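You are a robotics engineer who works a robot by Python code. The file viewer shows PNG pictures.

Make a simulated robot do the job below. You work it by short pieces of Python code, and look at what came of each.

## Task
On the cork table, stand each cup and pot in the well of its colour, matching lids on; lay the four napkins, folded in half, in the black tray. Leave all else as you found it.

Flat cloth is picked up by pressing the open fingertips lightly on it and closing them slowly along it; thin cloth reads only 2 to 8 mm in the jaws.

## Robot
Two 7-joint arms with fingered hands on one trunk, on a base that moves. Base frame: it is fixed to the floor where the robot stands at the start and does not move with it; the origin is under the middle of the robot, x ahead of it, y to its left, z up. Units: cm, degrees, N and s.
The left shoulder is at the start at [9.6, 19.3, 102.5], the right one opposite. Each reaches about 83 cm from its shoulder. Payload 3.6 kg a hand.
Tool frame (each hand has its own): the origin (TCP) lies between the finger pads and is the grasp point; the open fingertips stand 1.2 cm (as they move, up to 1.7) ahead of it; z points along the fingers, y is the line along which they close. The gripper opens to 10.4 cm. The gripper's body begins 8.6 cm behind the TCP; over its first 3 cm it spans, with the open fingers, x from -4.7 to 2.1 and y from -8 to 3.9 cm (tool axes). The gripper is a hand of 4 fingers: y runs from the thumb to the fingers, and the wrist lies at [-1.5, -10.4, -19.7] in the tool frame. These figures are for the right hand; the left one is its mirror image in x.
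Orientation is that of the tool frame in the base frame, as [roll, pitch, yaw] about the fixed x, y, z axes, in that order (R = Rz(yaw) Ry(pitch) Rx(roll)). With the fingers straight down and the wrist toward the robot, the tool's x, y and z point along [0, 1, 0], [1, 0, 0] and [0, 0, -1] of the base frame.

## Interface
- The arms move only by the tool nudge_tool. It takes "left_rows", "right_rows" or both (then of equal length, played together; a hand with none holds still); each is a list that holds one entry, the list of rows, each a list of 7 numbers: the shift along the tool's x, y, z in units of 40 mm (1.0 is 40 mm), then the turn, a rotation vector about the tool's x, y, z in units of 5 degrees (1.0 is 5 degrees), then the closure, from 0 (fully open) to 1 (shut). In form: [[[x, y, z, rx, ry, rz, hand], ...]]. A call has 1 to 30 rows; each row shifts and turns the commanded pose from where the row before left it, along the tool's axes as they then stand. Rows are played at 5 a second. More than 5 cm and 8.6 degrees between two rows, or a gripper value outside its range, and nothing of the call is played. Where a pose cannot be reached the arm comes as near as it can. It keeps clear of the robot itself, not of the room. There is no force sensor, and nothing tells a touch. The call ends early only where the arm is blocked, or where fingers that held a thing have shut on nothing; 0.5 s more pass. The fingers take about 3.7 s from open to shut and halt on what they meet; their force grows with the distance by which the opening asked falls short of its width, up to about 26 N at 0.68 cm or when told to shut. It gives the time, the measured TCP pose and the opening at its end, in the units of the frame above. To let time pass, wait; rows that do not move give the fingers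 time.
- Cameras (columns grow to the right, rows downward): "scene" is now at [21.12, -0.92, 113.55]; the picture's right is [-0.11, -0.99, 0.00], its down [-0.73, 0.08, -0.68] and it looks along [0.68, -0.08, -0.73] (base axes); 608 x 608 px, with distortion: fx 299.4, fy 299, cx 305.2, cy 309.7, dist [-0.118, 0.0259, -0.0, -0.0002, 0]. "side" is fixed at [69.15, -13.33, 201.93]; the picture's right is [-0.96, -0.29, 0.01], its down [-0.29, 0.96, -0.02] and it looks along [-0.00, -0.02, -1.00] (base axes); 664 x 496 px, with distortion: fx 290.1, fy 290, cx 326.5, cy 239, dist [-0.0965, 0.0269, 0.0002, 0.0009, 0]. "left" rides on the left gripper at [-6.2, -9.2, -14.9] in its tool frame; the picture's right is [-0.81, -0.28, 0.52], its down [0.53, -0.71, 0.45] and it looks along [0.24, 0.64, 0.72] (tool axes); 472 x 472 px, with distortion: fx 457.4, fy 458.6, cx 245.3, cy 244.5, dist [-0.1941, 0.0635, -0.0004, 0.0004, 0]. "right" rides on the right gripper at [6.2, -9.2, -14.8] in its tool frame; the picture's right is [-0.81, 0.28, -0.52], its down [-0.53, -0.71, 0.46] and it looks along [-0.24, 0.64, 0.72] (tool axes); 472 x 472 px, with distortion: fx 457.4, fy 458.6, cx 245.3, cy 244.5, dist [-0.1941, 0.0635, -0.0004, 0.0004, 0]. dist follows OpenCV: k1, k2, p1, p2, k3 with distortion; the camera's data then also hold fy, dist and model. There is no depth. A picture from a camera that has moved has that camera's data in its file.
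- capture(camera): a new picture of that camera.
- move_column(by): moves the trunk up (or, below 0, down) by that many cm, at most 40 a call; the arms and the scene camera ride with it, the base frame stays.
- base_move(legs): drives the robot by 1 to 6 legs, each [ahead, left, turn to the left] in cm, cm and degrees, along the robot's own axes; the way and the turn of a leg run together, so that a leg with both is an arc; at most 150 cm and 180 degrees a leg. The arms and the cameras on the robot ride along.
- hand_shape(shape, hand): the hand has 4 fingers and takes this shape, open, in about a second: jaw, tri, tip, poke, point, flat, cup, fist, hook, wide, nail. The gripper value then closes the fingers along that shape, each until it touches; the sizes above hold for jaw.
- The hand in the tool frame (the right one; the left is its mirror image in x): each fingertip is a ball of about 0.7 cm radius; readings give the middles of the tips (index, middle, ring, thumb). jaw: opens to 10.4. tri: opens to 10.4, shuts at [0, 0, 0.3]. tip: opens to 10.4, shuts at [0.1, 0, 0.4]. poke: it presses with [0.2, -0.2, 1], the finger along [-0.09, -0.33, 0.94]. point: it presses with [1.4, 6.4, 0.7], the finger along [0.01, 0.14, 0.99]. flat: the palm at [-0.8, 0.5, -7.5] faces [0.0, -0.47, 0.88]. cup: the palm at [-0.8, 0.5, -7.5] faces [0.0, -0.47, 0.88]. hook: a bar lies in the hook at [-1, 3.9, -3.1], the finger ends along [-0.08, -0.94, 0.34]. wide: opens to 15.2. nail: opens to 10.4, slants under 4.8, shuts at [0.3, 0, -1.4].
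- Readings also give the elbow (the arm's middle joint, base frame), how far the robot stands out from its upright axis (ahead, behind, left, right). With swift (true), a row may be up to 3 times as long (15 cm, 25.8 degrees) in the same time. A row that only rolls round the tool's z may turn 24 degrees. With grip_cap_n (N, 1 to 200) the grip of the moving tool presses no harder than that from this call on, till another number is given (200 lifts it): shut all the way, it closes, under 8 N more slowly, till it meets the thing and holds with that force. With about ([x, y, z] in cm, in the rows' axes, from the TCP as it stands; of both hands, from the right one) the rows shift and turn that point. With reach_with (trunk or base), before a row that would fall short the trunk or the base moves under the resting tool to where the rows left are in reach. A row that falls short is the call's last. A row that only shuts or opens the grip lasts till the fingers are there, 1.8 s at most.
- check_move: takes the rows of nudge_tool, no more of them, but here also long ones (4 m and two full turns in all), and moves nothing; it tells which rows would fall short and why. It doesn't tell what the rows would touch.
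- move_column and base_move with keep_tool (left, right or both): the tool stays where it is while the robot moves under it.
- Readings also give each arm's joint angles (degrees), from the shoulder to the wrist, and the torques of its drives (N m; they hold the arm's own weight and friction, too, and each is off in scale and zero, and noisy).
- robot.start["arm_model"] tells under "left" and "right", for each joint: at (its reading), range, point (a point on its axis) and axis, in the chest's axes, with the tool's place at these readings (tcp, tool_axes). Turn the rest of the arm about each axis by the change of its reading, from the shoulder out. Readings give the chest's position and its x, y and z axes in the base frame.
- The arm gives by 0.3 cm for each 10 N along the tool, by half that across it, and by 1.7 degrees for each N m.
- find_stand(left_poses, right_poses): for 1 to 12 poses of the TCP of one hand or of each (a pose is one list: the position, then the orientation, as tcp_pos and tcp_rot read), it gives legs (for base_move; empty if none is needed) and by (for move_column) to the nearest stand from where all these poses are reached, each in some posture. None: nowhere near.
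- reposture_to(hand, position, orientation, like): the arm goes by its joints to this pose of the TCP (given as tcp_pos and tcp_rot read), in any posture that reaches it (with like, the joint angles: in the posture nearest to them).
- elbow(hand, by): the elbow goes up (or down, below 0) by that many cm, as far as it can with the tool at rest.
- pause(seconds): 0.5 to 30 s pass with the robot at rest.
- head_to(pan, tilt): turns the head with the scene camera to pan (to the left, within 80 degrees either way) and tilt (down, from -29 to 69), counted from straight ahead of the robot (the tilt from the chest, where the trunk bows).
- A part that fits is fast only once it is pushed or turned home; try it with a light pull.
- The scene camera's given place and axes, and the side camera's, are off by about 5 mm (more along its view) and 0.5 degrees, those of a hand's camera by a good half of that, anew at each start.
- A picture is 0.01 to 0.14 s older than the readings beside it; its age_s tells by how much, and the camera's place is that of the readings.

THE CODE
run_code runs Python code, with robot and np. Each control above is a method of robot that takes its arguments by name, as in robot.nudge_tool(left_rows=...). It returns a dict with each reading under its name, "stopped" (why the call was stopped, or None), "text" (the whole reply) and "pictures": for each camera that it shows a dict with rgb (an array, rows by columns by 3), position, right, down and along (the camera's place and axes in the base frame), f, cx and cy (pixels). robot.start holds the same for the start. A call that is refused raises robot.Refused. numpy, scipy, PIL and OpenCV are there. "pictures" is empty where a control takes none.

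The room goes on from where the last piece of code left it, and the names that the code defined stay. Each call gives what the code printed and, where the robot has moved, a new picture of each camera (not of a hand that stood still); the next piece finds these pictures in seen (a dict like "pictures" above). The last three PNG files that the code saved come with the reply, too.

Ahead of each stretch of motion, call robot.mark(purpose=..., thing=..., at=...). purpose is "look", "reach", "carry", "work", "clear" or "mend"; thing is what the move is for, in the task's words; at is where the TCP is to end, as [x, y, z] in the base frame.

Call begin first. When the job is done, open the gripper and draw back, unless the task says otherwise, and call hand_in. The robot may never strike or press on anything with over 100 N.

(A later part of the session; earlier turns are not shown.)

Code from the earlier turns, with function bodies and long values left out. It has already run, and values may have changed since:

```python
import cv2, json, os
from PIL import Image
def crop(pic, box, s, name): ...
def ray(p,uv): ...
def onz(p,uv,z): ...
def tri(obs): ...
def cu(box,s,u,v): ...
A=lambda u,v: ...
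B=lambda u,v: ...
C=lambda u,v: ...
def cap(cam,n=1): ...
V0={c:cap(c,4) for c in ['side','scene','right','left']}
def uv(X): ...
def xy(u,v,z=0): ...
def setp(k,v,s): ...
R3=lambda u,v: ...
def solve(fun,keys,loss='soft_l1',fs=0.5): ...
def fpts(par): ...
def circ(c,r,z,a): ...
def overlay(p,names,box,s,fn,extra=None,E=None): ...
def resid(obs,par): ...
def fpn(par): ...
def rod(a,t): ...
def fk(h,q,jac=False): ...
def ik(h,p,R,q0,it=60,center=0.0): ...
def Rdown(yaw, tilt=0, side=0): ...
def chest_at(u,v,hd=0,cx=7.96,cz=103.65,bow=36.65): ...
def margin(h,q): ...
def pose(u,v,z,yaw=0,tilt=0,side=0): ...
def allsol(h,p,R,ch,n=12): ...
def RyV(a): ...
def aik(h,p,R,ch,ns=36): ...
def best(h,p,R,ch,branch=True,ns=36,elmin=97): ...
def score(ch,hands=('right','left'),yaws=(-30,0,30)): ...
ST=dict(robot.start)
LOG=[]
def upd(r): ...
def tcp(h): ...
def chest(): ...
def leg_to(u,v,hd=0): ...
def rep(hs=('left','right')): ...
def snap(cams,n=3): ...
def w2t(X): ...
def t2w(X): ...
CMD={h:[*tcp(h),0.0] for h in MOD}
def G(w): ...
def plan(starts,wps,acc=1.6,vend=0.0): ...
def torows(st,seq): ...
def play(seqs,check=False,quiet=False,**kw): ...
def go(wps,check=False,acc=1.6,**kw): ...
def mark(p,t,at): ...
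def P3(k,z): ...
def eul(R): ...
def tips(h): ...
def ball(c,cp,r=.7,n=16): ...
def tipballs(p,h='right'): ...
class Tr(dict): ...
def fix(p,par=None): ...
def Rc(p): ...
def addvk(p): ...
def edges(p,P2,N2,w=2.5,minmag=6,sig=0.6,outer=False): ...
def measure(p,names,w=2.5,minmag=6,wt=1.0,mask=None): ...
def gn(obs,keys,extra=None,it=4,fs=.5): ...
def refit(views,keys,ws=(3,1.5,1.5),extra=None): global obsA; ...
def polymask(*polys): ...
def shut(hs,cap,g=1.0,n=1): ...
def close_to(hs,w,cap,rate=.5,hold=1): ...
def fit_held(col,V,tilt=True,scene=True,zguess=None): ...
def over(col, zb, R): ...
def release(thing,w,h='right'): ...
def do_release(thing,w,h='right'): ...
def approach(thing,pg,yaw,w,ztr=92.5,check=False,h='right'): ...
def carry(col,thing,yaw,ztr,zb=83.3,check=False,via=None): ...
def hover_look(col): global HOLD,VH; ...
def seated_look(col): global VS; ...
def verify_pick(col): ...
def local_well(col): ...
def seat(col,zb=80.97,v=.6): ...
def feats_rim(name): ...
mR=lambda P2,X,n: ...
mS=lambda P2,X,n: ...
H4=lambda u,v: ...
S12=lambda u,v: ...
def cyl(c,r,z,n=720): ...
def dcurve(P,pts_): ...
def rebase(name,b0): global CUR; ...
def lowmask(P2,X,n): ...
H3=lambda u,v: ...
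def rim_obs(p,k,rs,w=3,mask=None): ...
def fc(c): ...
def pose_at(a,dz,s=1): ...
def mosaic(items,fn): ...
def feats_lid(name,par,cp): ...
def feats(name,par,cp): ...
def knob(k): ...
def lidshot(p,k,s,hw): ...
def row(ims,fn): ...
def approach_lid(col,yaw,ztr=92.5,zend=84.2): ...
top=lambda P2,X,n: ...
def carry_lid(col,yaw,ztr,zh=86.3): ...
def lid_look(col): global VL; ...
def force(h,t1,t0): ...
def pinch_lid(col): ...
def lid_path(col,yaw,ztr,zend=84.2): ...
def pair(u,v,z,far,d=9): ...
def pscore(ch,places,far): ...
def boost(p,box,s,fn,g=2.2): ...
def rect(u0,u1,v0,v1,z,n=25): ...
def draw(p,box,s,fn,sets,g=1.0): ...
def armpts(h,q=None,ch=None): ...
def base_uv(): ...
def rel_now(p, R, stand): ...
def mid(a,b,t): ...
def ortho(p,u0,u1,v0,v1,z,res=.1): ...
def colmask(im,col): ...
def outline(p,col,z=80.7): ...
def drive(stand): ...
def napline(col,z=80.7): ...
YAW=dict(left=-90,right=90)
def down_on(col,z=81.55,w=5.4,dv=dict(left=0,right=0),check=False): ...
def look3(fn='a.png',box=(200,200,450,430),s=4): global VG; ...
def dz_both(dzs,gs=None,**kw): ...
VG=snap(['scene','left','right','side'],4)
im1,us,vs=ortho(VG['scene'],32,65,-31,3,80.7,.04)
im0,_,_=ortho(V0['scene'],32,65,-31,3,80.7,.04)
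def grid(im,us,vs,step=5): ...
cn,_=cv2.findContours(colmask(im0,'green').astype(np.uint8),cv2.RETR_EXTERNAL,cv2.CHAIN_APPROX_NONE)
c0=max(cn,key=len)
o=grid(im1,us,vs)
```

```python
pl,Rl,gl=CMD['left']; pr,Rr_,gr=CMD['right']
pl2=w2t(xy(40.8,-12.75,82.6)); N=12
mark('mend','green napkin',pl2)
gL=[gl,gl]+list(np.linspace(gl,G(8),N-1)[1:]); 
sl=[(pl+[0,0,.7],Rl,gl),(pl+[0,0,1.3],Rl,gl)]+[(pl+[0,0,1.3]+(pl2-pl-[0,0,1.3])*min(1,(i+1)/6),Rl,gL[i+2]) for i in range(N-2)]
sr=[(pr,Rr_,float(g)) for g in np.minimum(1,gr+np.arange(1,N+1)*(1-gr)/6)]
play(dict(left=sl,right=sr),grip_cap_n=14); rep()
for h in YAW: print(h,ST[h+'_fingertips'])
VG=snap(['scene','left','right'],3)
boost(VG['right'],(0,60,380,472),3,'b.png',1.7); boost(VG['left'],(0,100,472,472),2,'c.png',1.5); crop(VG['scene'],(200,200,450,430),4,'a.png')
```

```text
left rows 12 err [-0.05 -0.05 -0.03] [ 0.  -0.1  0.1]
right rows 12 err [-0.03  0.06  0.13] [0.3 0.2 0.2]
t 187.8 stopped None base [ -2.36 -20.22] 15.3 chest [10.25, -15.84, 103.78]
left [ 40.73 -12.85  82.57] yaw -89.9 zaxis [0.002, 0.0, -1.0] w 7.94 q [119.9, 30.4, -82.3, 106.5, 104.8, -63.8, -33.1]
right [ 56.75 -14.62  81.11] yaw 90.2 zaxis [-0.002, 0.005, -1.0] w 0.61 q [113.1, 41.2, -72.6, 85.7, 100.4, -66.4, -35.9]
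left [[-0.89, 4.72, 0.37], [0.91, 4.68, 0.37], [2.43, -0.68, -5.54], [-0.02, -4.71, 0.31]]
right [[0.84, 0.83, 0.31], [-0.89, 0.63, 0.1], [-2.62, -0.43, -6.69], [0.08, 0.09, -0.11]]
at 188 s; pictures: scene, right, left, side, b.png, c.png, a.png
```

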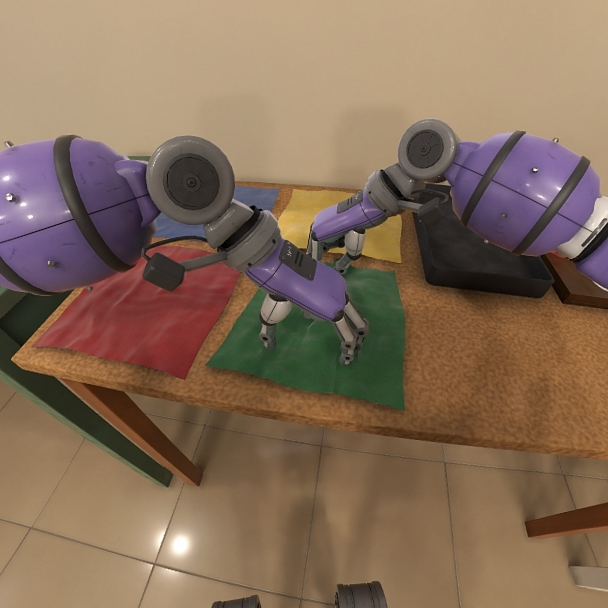

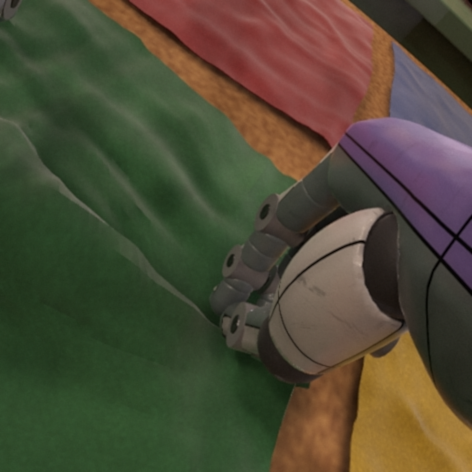

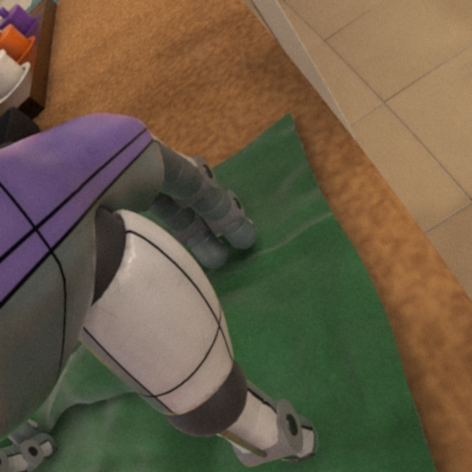

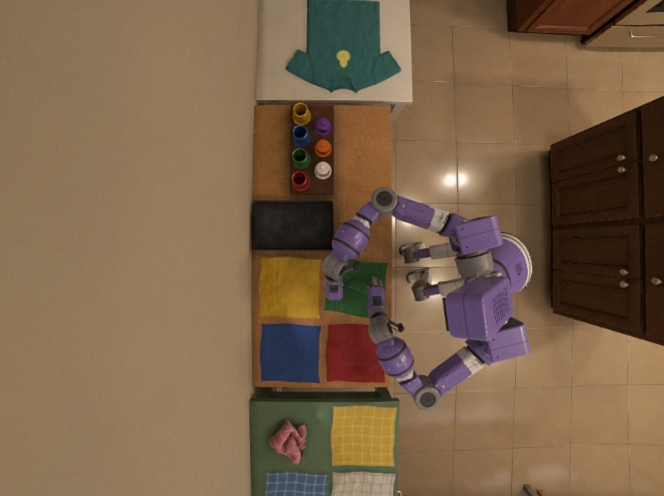

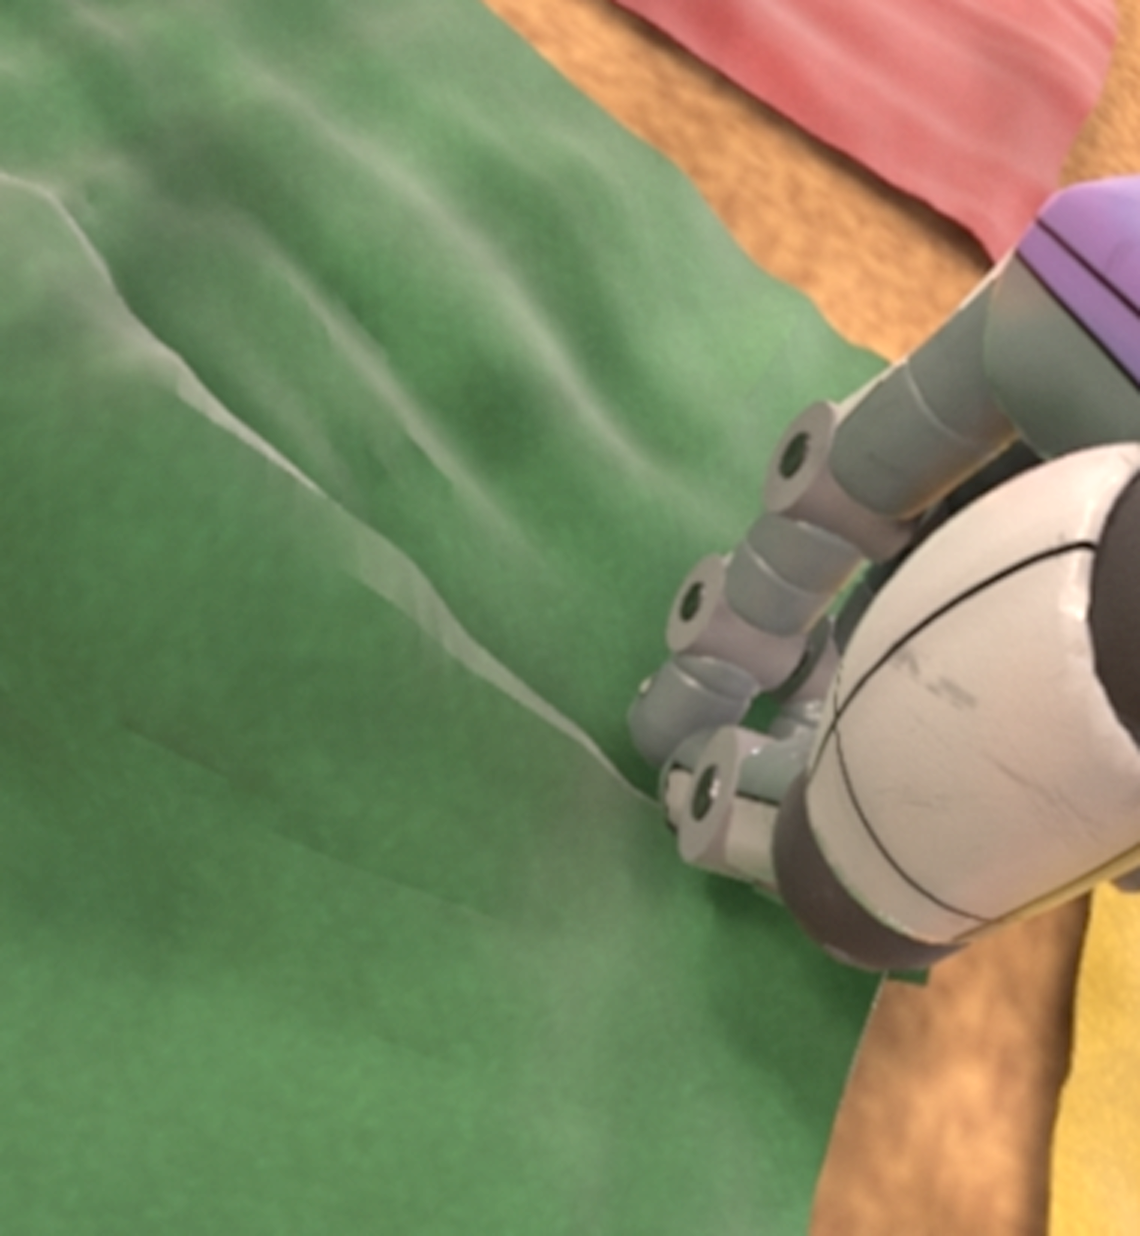

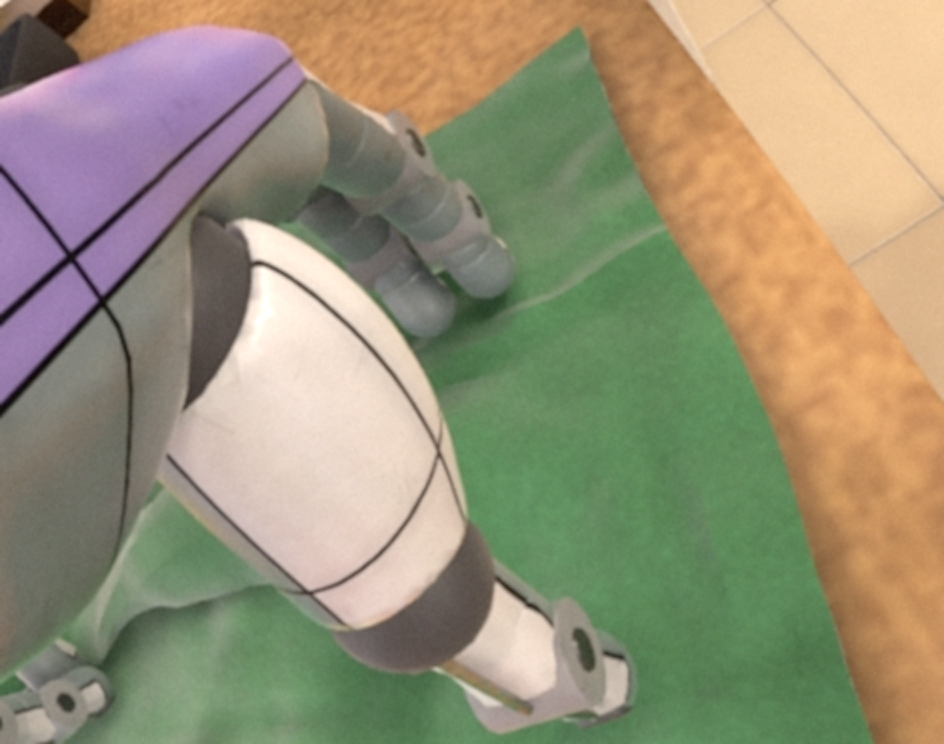

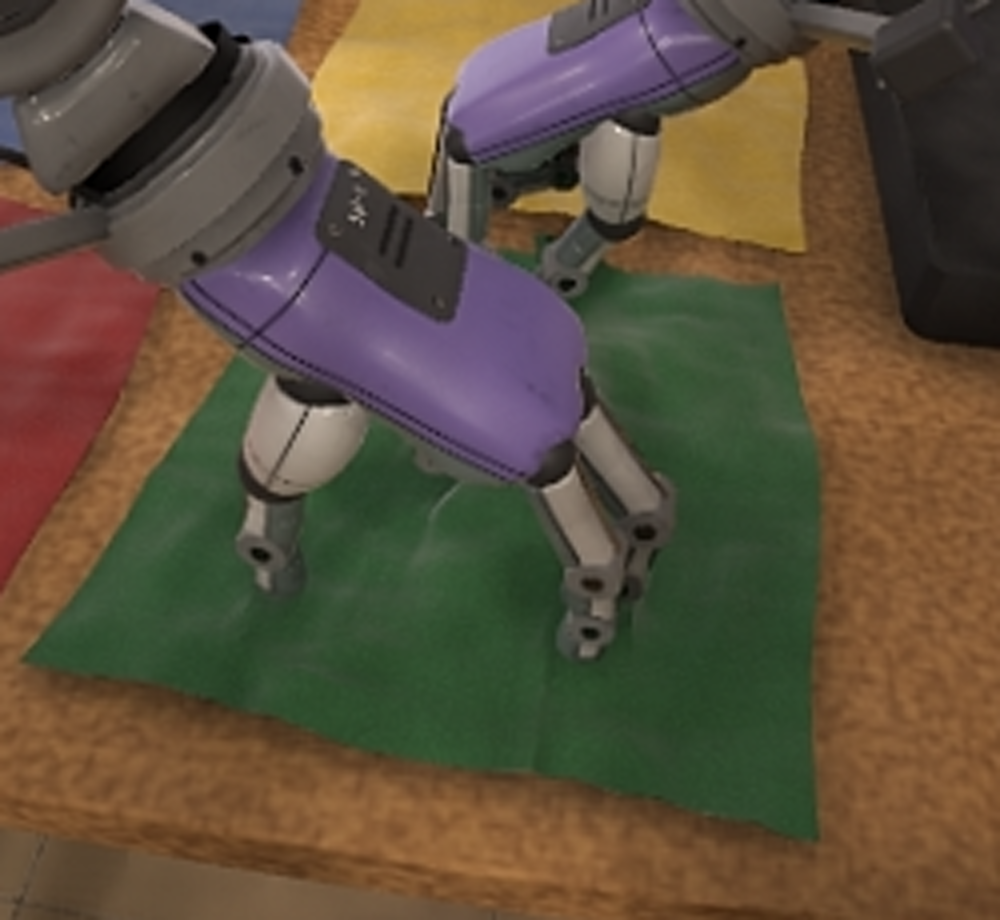

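```python
pr,Rr_,gr=CMD['right']
mark('work','green napkin',pr+[0,0,3])
play(dict(right=[(pr+[0,0,d],Rr_,1.) for d in(.4,1,1.8,2.5,3)])); rep(['right']); print(ST['right_fingertips'])
VG=snap(['scene','left','right'],3)
boost(VG['right'],(0,60,380,472),3,'b.png',1.7); boost(VG['left'],(0,100,472,472),2,'c.png',1.5); crop(VG['scene'],(200,200,450,430),4,'a.png')
```

```text
right rows 5 err [-0.05 -0.01 -0.02] [0.1 0.1 0.2]
STOPPED t: 189.1
left_tcp_pos: [42.72, -0.33, 82.56]
left_tcp_rot: [-179.9, -0.1, 17.2]
left_gripper_width: 7.97
left_shape: tri
left_fingertips: [[-0.89, 4.72, 0.37], [0.91, 4.68, 0.37], [2.43, -0.68, -5.54], [-0.02, -4.71, 0.31]]
left_joint angles: [119.9, 30.5, -82.3, 106.5, 104.8, -63.8, -33.1]
left_joint torques: [15.87, -0.06, 7.74, -1.29, 0.3, 0.43, -0.12]
left_elbow: [18.2, 27.6, 99.7]
right_tcp_pos: [58.54, 2.62, 83.96]
right_tcp_rot: [179.9, -0.1, -162.7]
right_gripper_width: 0.0
right_shape: tri
right_fingertips: [[0.88, 0.32, 0.44], [-0.79, 0.31, 0.43], [-2.48, -0.7, -5.5], [0.03, -0.59, 0.34]]
right_joint angles: [115.7, 41.1, -71.2, 85.9, 101.2, -69.6, -34.3]
right_joint torques: [17.17, 0.0, 6.73, 2.38, 0.61, 0.4, 0.07]
right_elbow: [52.9, -33.6, 98.7]
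right joints allow a turn about the tool's z of: [220.0, -80.0]
trunk travel left (down, up): [-25.3, 28.3]
robot x, y, heading: [3.68, -20.02, 32.4]
stands out: [64.0, 29.0, 39.0, 45.0]
chest position: [10.27, -15.84, 103.78]
chest axes: [[0.6797, 0.4276, -0.5959], [-0.5325, 0.8465, 0.0], [0.5044, 0.3173, 0.803]]
head pan, tilt: [-6.4, 47.1]
stopped in row 5 (right hand): the held thing left the tool; the commanded pose is now the measured one
t 189.1 stopped stopped in row 5 (right hand): the held thing left the tool; the commanded pose is now the measured one base [ -2.36 -20.22] 15.3 chest [10.27, -15.84, 103.78]
right [ 56.73 -14.69  83.96] yaw 90.2 zaxis [-0.002, 0.002, -1.0] w 0.0 q [115.7, 41.1, -71.2, 85.9, 101.2, -69.6, -34.3]
[[0.88, 0.32, 0.44], [-0.79, 0.31, 0.43], [-2.48, -0.7, -5.5], [0.03, -0.59, 0.34]]
at 190 s; pictures: scene, right, side, b.png, c.png, a.png
```

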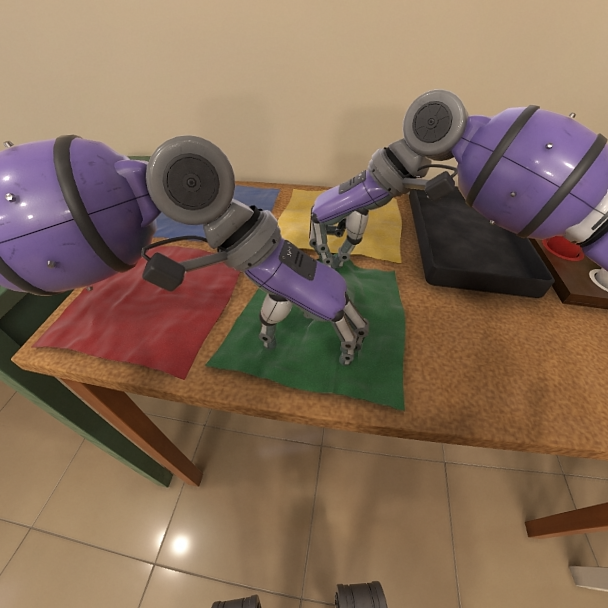

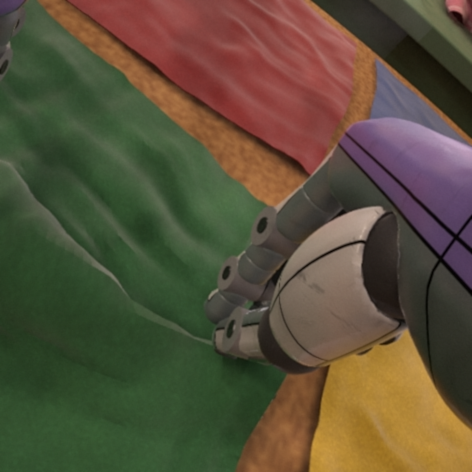

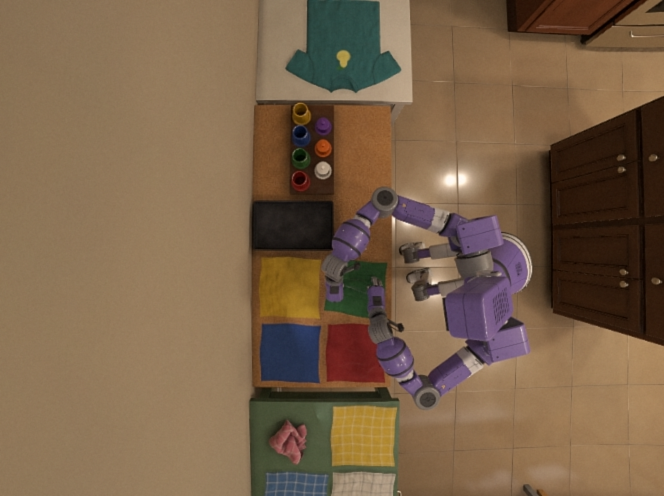

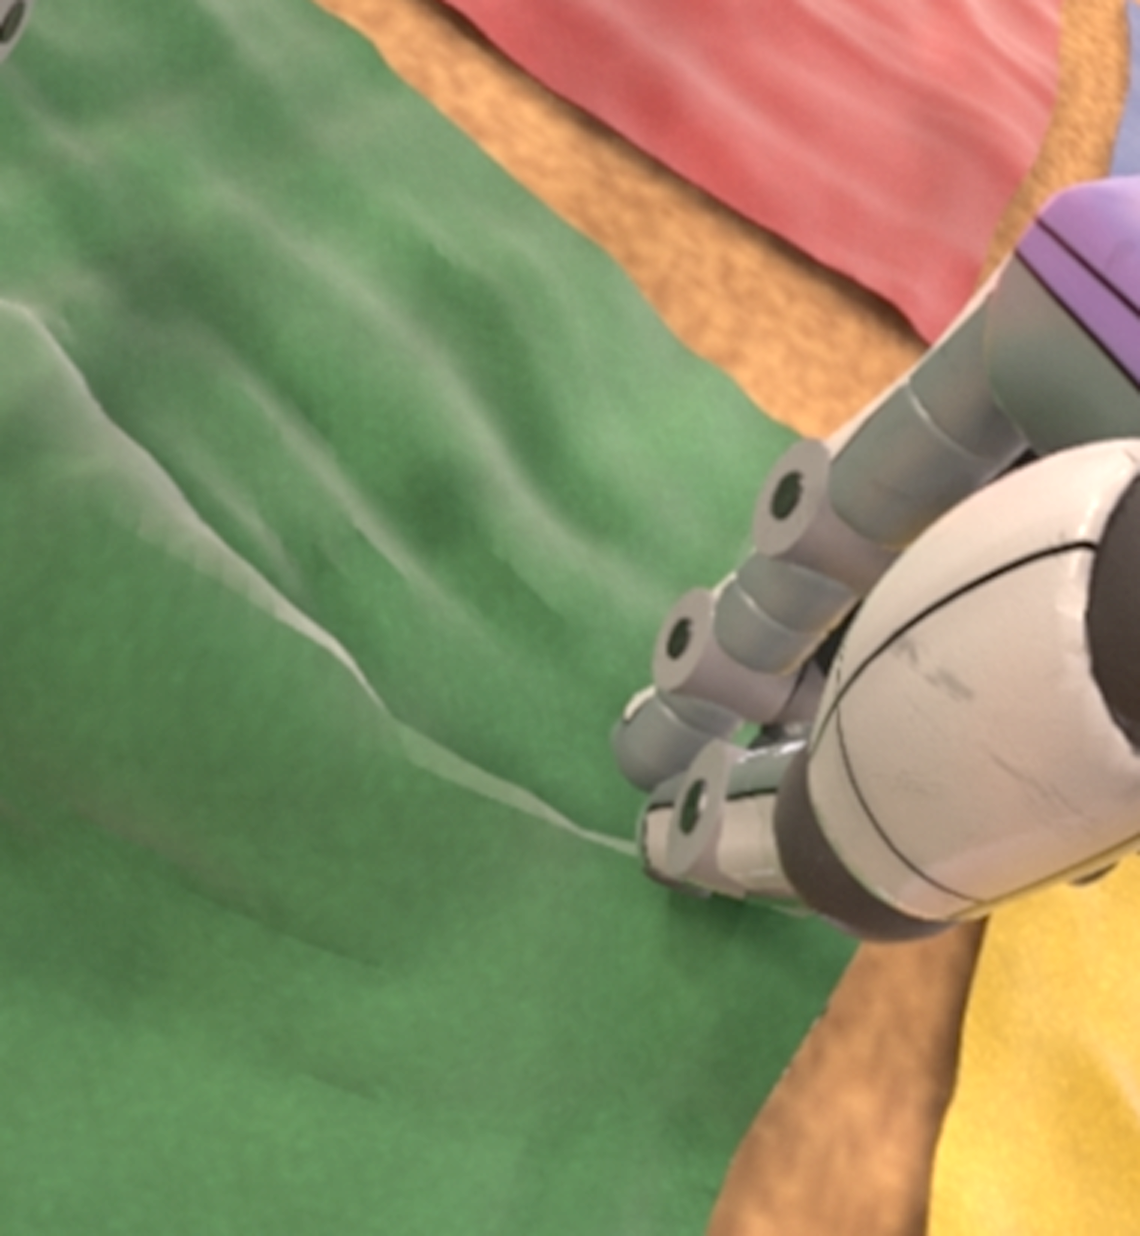

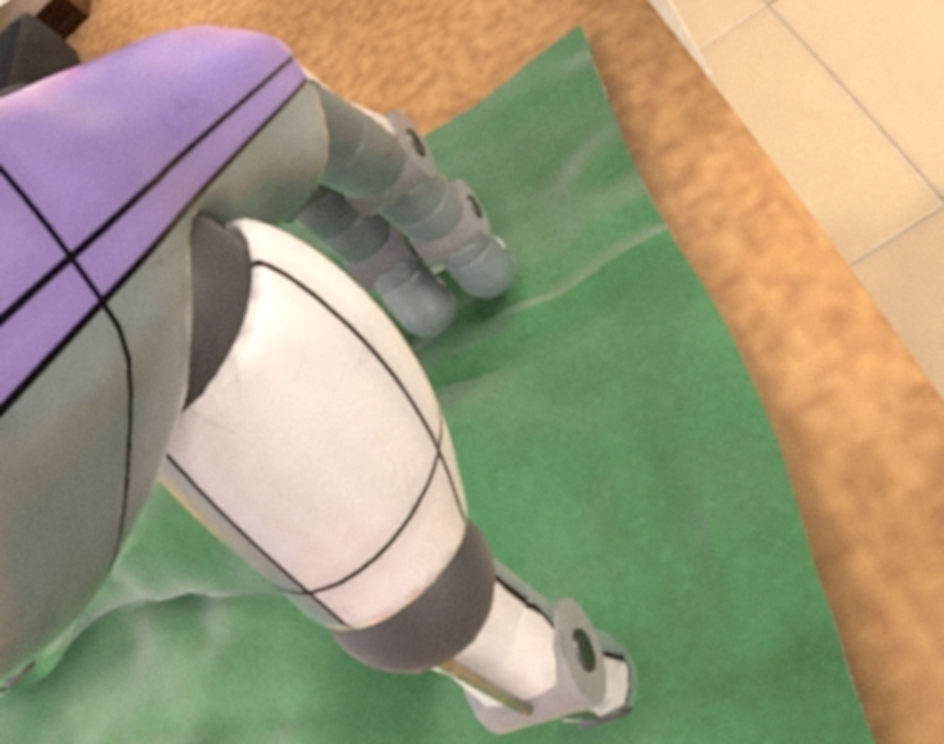

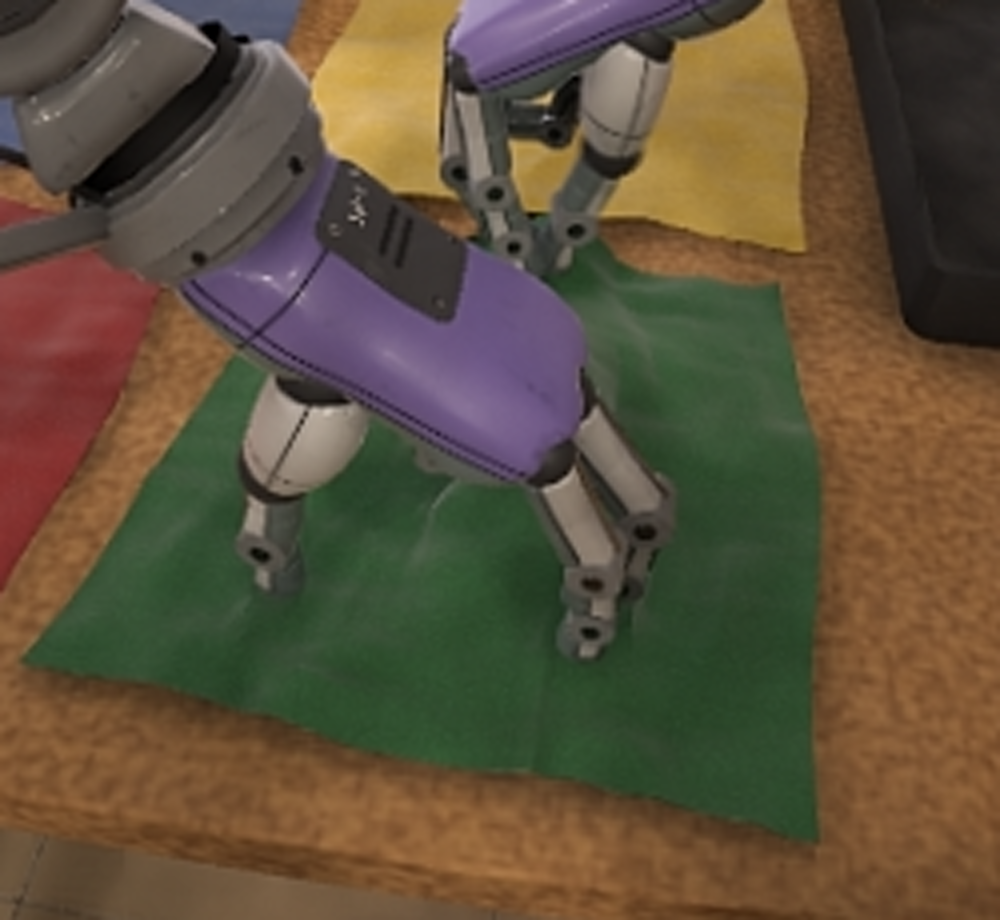

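```python
import inspect
CMD['right']=[*tcp('right'),1.0]
rep(['left','right'])
```

```text
t 189.1 stopped stopped in row 5 (right hand): the held thing left the tool; the commanded pose is now the measured one base [ -2.36 -20.22] 15.3 chest [10.27, -15.84, 103.78]
left [ 40.74 -12.86  82.56] yaw -89.9 zaxis [0.002, 0.002, -1.0] w 7.97 q [119.9, 30.5, -82.3, 106.5, 104.8, -63.8, -33.1]
right [ 56.73 -14.69  83.96] yaw 90.2 zaxis [-0.002, 0.002, -1.0] w 0.0 q [115.7, 41.1, -71.2, 85.9, 101.2, -69.6, -34.3]
at 190 s; pictures: none, as the robot has not moved
```

```python
P=snap(['scene','side','left','right'],4)
mosaic([(P['left'],(0,0,472,472),2),(P['right'],(0,0,472,472),2)],'a.png')
crop(P['scene'],(100,150,500,500),3,'b.png')
im,us,vs=ortho(P['side'],30,65,-32,4,80.5,.05); Image.fromarray(grid(im,us,vs)).save('c.png')
print(ST['left_fingertips'],ST['right_fingertips'])
print(ST['text'])
```

```text
[[-0.89, 4.72, 0.37], [0.91, 4.68, 0.37], [2.43, -0.68, -5.54], [-0.02, -4.71, 0.31]] [[0.88, 0.32, 0.44], [-0.79, 0.31, 0.43], [-2.48, -0.7, -5.5], [0.03, -0.59, 0.34]]
t: 0.0
left_tcp_pos: [48.41, -2.81, 97.25]
left_tcp_rot: [179.9, 0.0, 90.0]
left_gripper_width: 10.37
left_shape: jaw
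left_fingertips: [[-0.54, 5.85, 0.27], [1.12, 5.83, 0.45], [2.82, 5.98, 0.04], [-0.02, -5.84, 0.22]]
left_joint angles: [147.2, 20.3, -83.2, 113.2, 76.1, -96.9, 91.1]
left_joint torques: [15.04, 0.37, 6.9, -3.89, -0.7, -0.01, -0.11]
left_elbow: [37.8, 27.4, 113.4]
right_tcp_pos: [35.95, -47.05, 102.57]
right_tcp_rot: [180.0, 0.0, 90.0]
right_gripper_width: 10.37
right_shape: jaw
right_fingertips: [[0.5, 5.81, 0.24], [-1.13, 5.91, 0.36], [-2.79, 5.82, -0.03], [-0.02, -5.85, 0.18]]
right_joint angles: [72.5, 141.4, -37.2, 111.1, -39.6, 49.6, 163.5]
right_joint torques: [1.03, 8.62, 4.96, -2.72, 0.36, -0.61, 0.04]
right_elbow: [-2.2, -40.1, 122.7]
trunk travel left (down, up): [-25.2, 28.4]
robot x, y, heading: [0.02, 0.07, -0.2]
stands out: [56.0, 29.0, 33.0, 54.0]
chest position: [7.96, -0.0, 103.65]
chest axes: [[0.8023, 0.0, -0.5969], [0.0, 1.0, 0.0], [0.5969, 0.0, 0.8023]]
head pan, tilt: [-6.4, 47.1]
at 190 s; pictures: a.png, b.png, c.png
```

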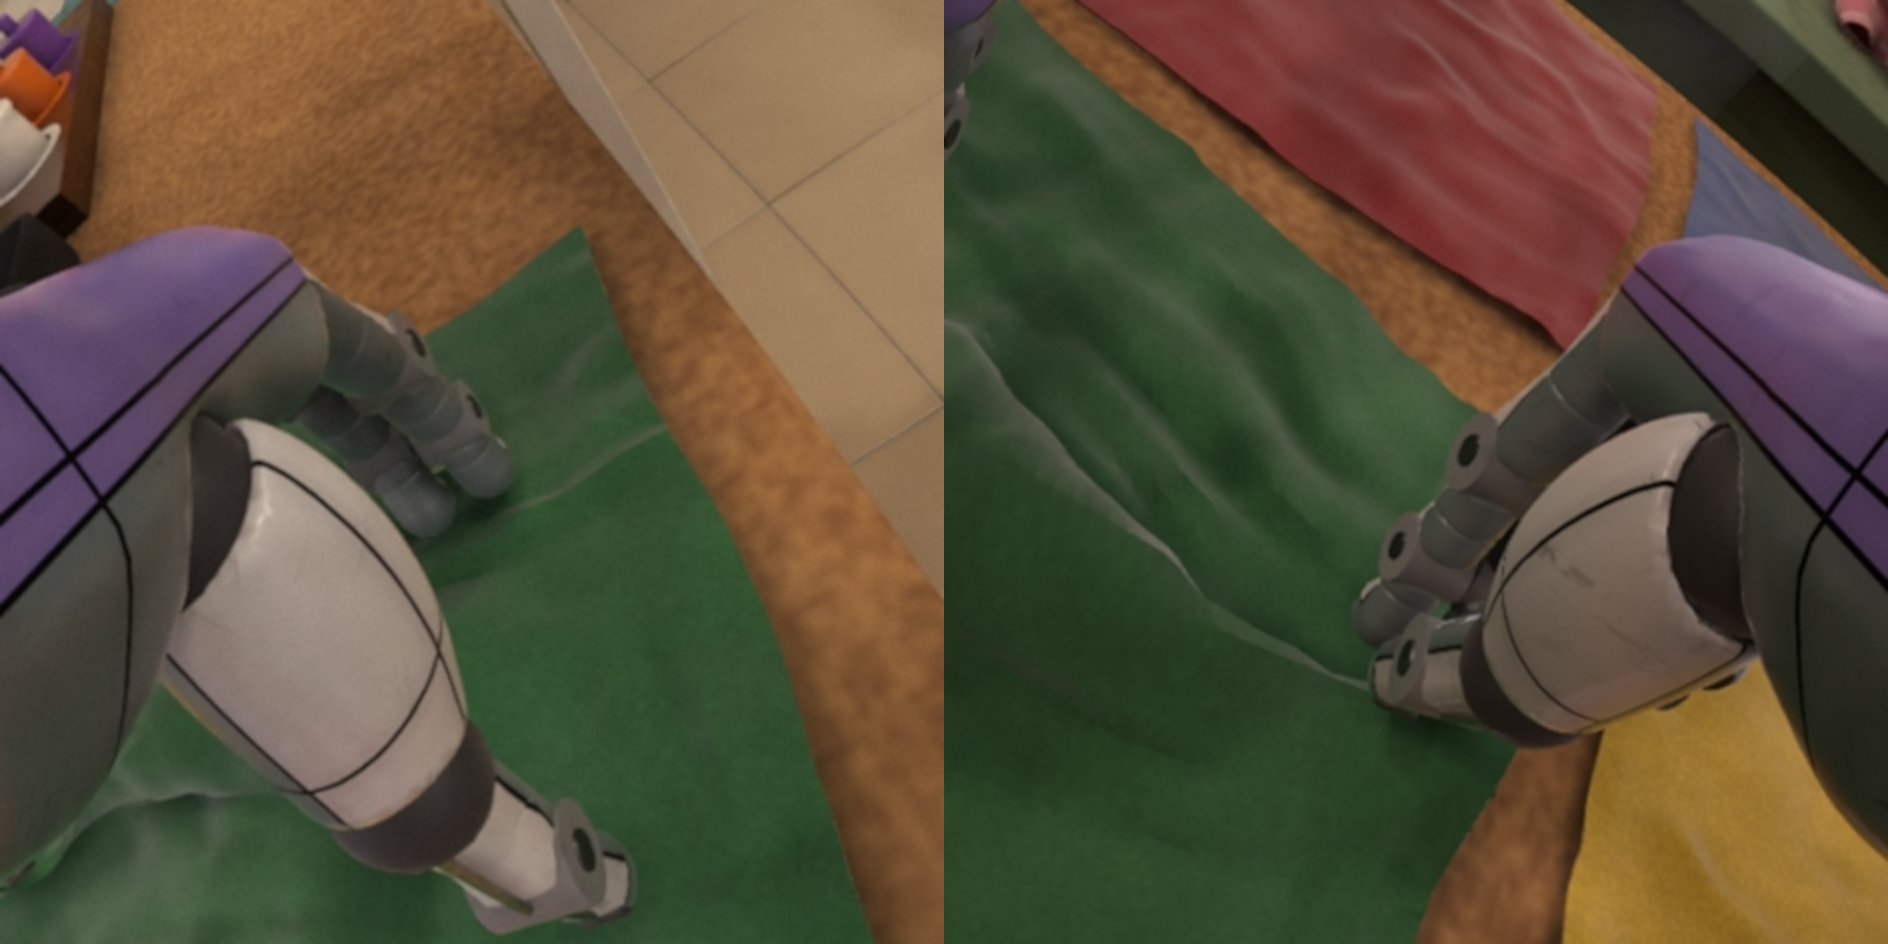

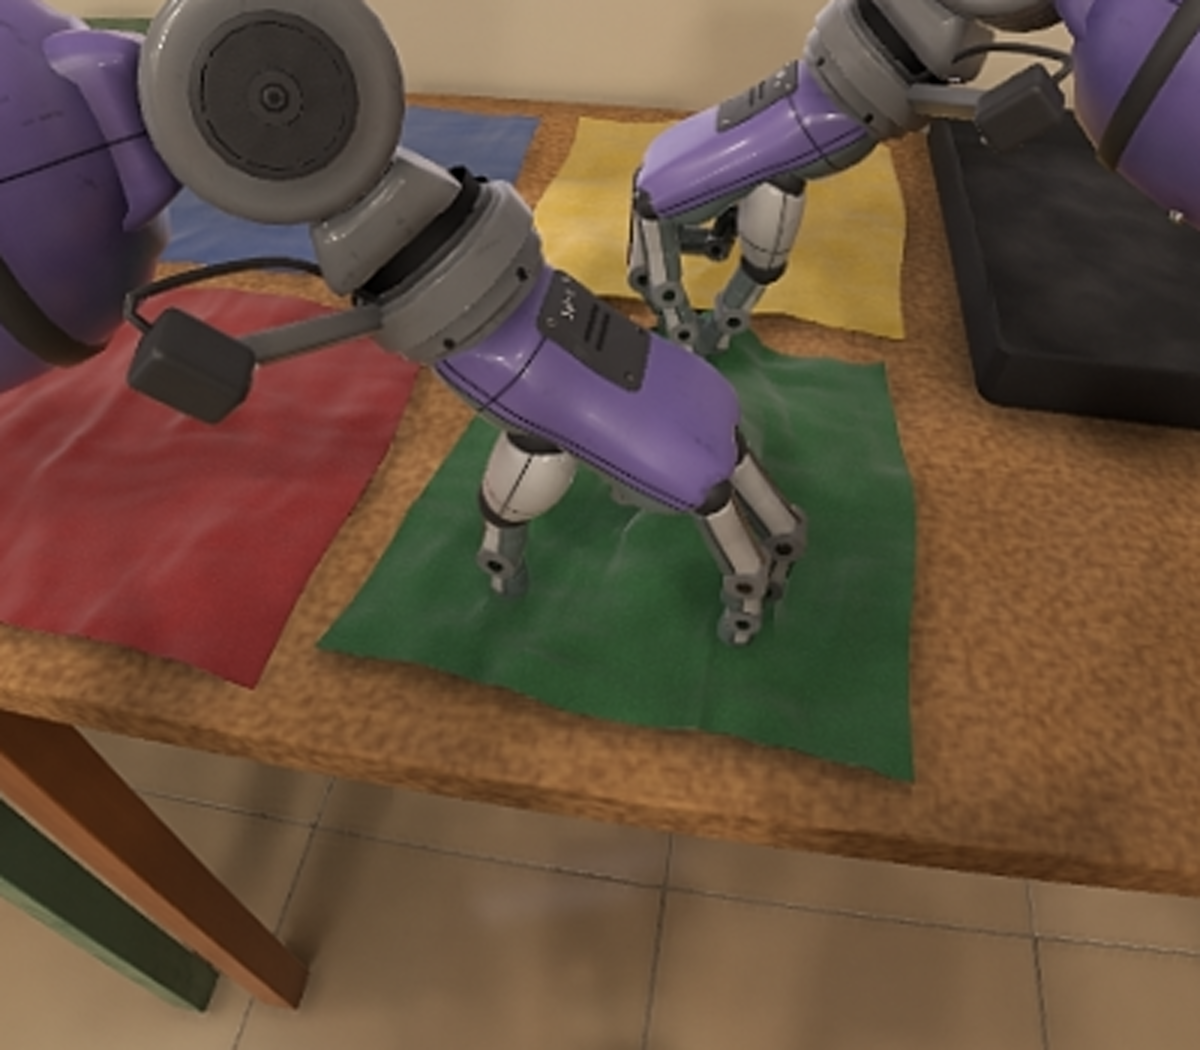

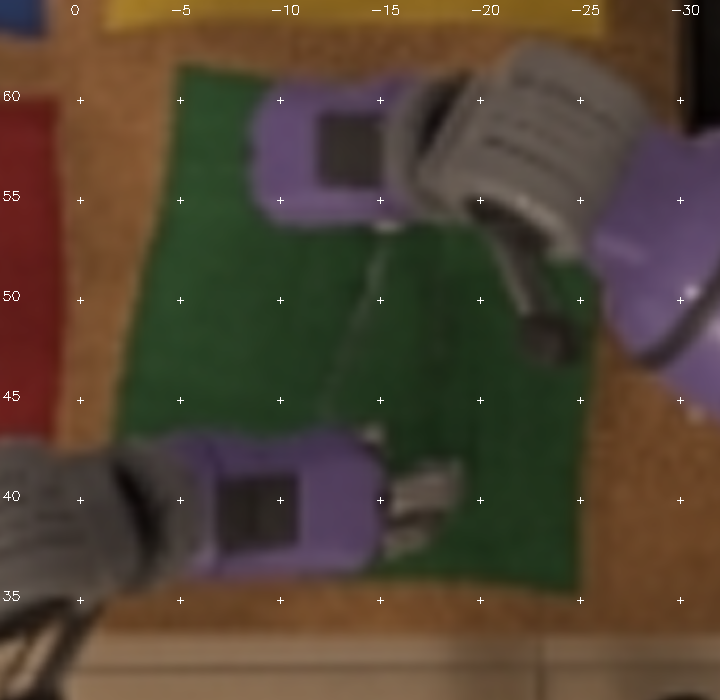

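```python
P=snap(['scene','right'],8)
boost(P['scene'],(295,225,405,305),10,'a.png',1.8)
boost(P['right'],(120,240,330,400),5,'b.png',2.2)
print(tips('right').round(2), [uv(t).round(2) for t in tips('right')])
print([uv(t).round(2) for t in tips('left')])
print(robot.start['text'][:200])
for k in LOG[-12:]:
    print(k.get('t'), k.get('right_gripper_width'), k.get('right_fingertips'), k.get('right_tcp_pos'), k.get('left_gripper_width'))
```

```text
[[57.61  2.73 83.52]
 [59.2   3.22 83.53]
 [61.13  2.75 89.45]
 [58.69  2.12 83.62]] [array([ 55.87, -14.31,  83.52]), array([ 57.54, -14.31,  83.53]), array([ 59.24, -15.32,  89.45]), array([ 56.72, -15.22,  83.62])]
[array([ 39.88, -17.53,  82.18]), array([ 41.68, -17.49,  82.18]), array([ 43.18, -12.13,  88.11]), array([40.73, -8.1 , 82.26])]
t: 0.0
left_tcp_pos: [48.41, -2.81, 97.25]
left_tcp_rot: [179.9, 0.0, 90.0]
left_gripper_width: 10.37
left_shape: jaw
left_fingertips: [[-0.54, 5.85, 0.27], [1.12, 5.83, 0.45], [2.82, 5.98, 0.04], [-0
163.6 0.96 [[0.95, 1.24, 0.42], [-0.79, 1.09, 0.26], [-2.51, -0.52, -6.16], [0.03, -1.01, 0.21]] [78.41, -42.4, 88.45] 10.37
165.2 0.99 [[0.95, 1.24, 0.42], [-0.89, 1.1, 0.28], [-2.51, -0.52, -6.16], [0.03, -1.01, 0.21]] [78.39, -42.47, 87.33] 10.37
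167.5 3.65 [[0.93, 2.68, 0.37], [-0.9, 2.54, 0.44], [-2.51, -0.67, -5.68], [-0.02, -2.48, 0.32]] [78.37, -42.5, 87.15] 10.37
168.5 3.46 [[0.86, 2.38, 0.45], [-0.9, 2.54, 0.44], [-2.51, -0.67, -5.68], [-0.02, -2.48, 0.32]] [78.38, -42.46, 87.19] 10.21
172.3 4.83 [[0.97, 3.14, 0.35], [-0.98, 3.18, 0.39], [-2.51, -0.67, -5.68], [0.0, -3.2, 0.33]] [85.51, -43.93, 93.97] 4.86
176.5 4.83 [[0.97, 3.14, 0.35], [-0.98, 3.18, 0.39], [-2.51, -0.67, -5.68], [0.0, -3.2, 0.33]] [58.28, 2.83, 93.99] 4.9
178.5 5.25 [[0.92, 3.28, 0.36], [-0.75, 3.43, 0.34], [-2.51, -0.67, -5.68], [0.02, -3.5, 0.29]] [58.56, 2.66, 81.57] 5.25
179.2 5.25 [[0.92, 3.28, 0.36], [-0.75, 3.43, 0.34], [-2.51, -0.67, -5.68], [0.02, -3.5, 0.29]] [58.56, 2.66, 81.26] 5.25
179.9 5.31 [[0.92, 3.28, 0.36], [-0.82, 3.43, 0.49], [-2.51, -0.67, -5.68], [0.02, -3.5, 0.29]] [58.55, 2.67, 81.22] 5.25
184.0 1.95 [[0.82, 1.5, 0.2], [-0.85, 1.35, 0.17], [-2.53, -0.68, -6.08], [0.08, -0.43, -0.14]] [58.51, 2.66, 81.07] 2.59
187.8 0.61 [[0.84, 0.83, 0.31], [-0.89, 0.63, 0.1], [-2.62, -0.43, -6.69], [0.08, 0.09, -0.11]] [58.54, 2.69, 81.11] 7.94
189.1 0.0 [[0.88, 0.32, 0.44], [-0.79, 0.31, 0.43], [-2.48, -0.7, -5.5], [0.03, -0.59, 0.34]] [58.54, 2.62, 83.96] 7.97
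at 190 s; pictures: a.png, b.png
```

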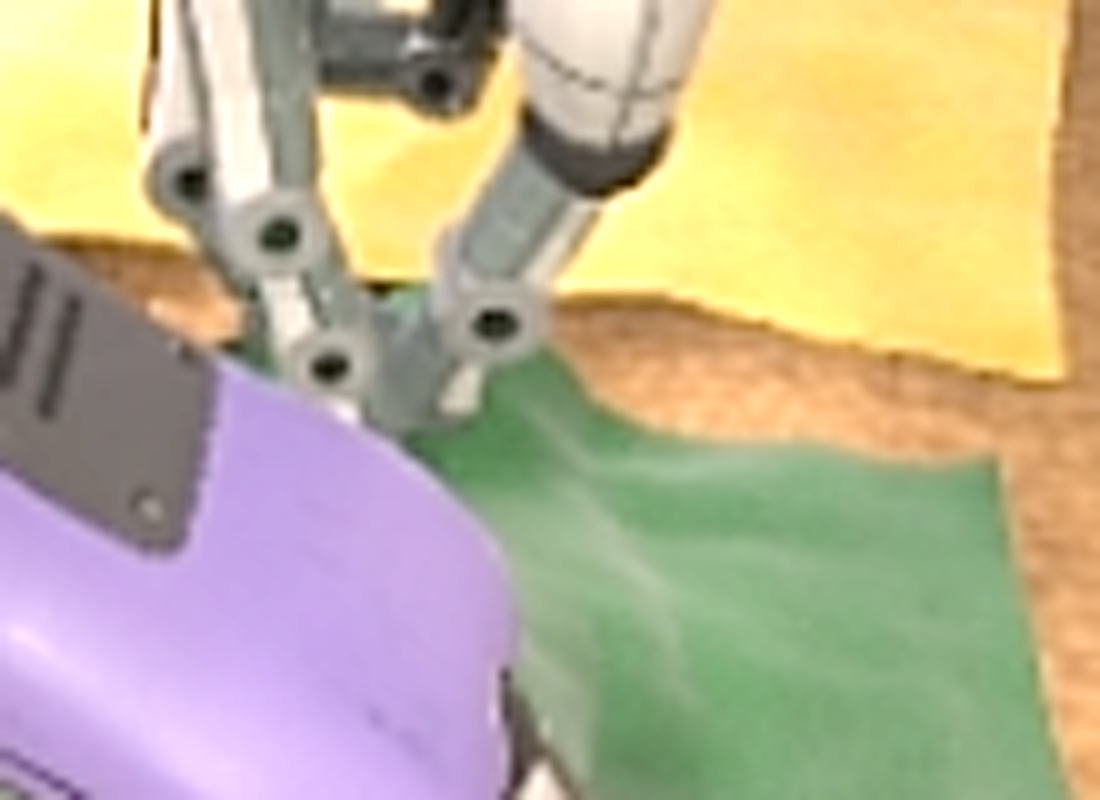

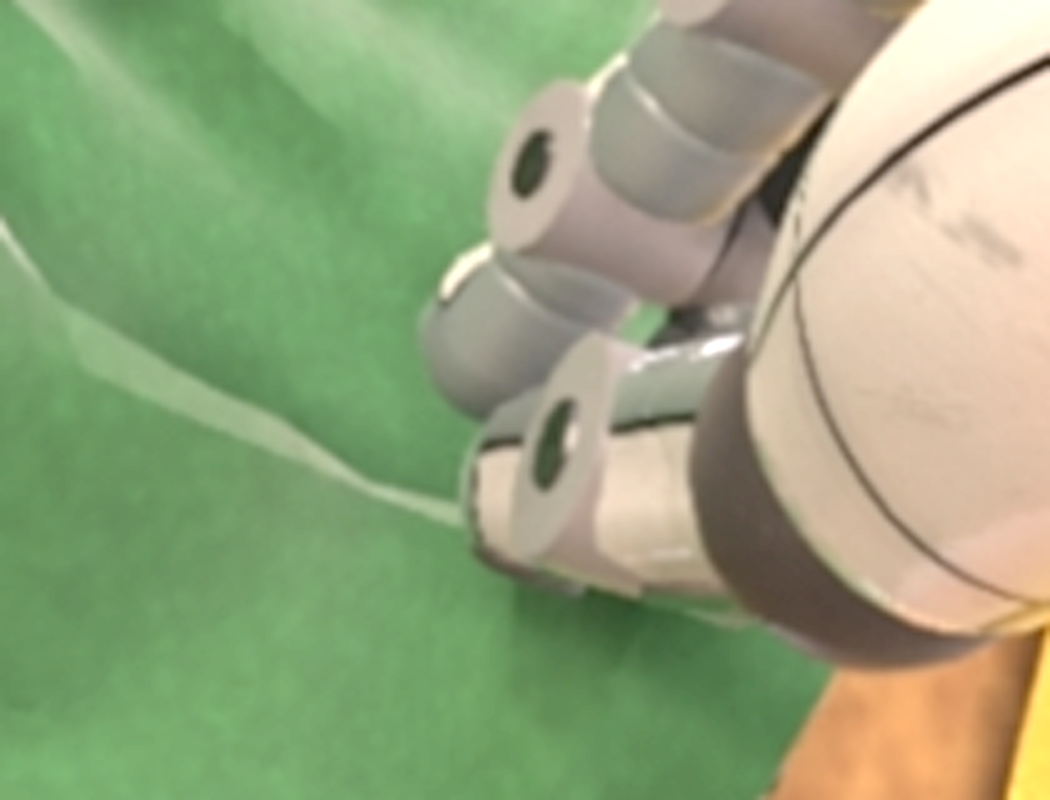

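```python
P=snap(['scene','side','left','right'],4)
ims=[]
for c in ['scene','left','right']:
    im,us,vs=ortho(P[c],32,65,-30,3,80.45,.055); im=(255*np.clip(im/255*1.7,0,1)**.85).astype(np.uint8); ims.append(grid(im,us,vs))
Image.fromarray(np.hstack(ims)).save('a.png')
for c in ['scene','side','left','right']:
    im,us,vs=ortho(P[c],32,65,-30,3,80.45,.05); m=colmask(im,'green')
    for u in (37,39,40.7,43,46,50,54,56.7,59):
        i=np.argmin(abs(us-u)); j=np.nonzero(m[i])[0]
        if len(j): print(c,u,'%.1f %.1f'%(vs[j[0]],vs[j[-1]]),end=' | ')
    print()
```

```text
scene 37 -7.0 -24.9 | scene 39 -0.4 -24.8 | scene 40.7 -0.9 -24.9 | scene 43 -1.3 -25.1 | scene 46 -1.7 -25.5 | scene 50 -2.5 -25.8 | scene 54 -17.6 -25.3 | scene 56.7 -16.8 -25.1 | scene 59 -15.1 -24.8 | 
side 37 -14.9 -24.8 | side 39 -17.9 -24.8 | side 40.7 -18.9 -24.8 | side 43 -1.9 -25.1 | side 46 -2.2 -25.5 | side 50 -2.9 -25.8 | side 54 -4.0 -20.0 | side 56.7 -4.4 -8.1 | side 59 -4.7 -8.2 | 
left 37 -6.7 -25.0 | left 39 -6.0 -24.8 | left 40.7 -6.8 -25.0 | left 43 -7.7 -18.5 | left 46 -8.8 -26.7 | left 50 -10.3 -15.4 | left 54 -11.6 -18.7 | left 56.7 -12.4 -17.5 | left 59 -13.2 -16.8 | 
right 39 1.0 -2.0 | right 40.7 -1.0 -6.8 | right 43 -1.4 -9.9 | right 46 -1.6 -14.2 | right 50 -2.6 -20.3 | right 54 -3.7 -21.7 | right 56.7 -4.1 -20.6 | right 59 -11.7 -19.6 |
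at 190 s; pictures: a.png
```

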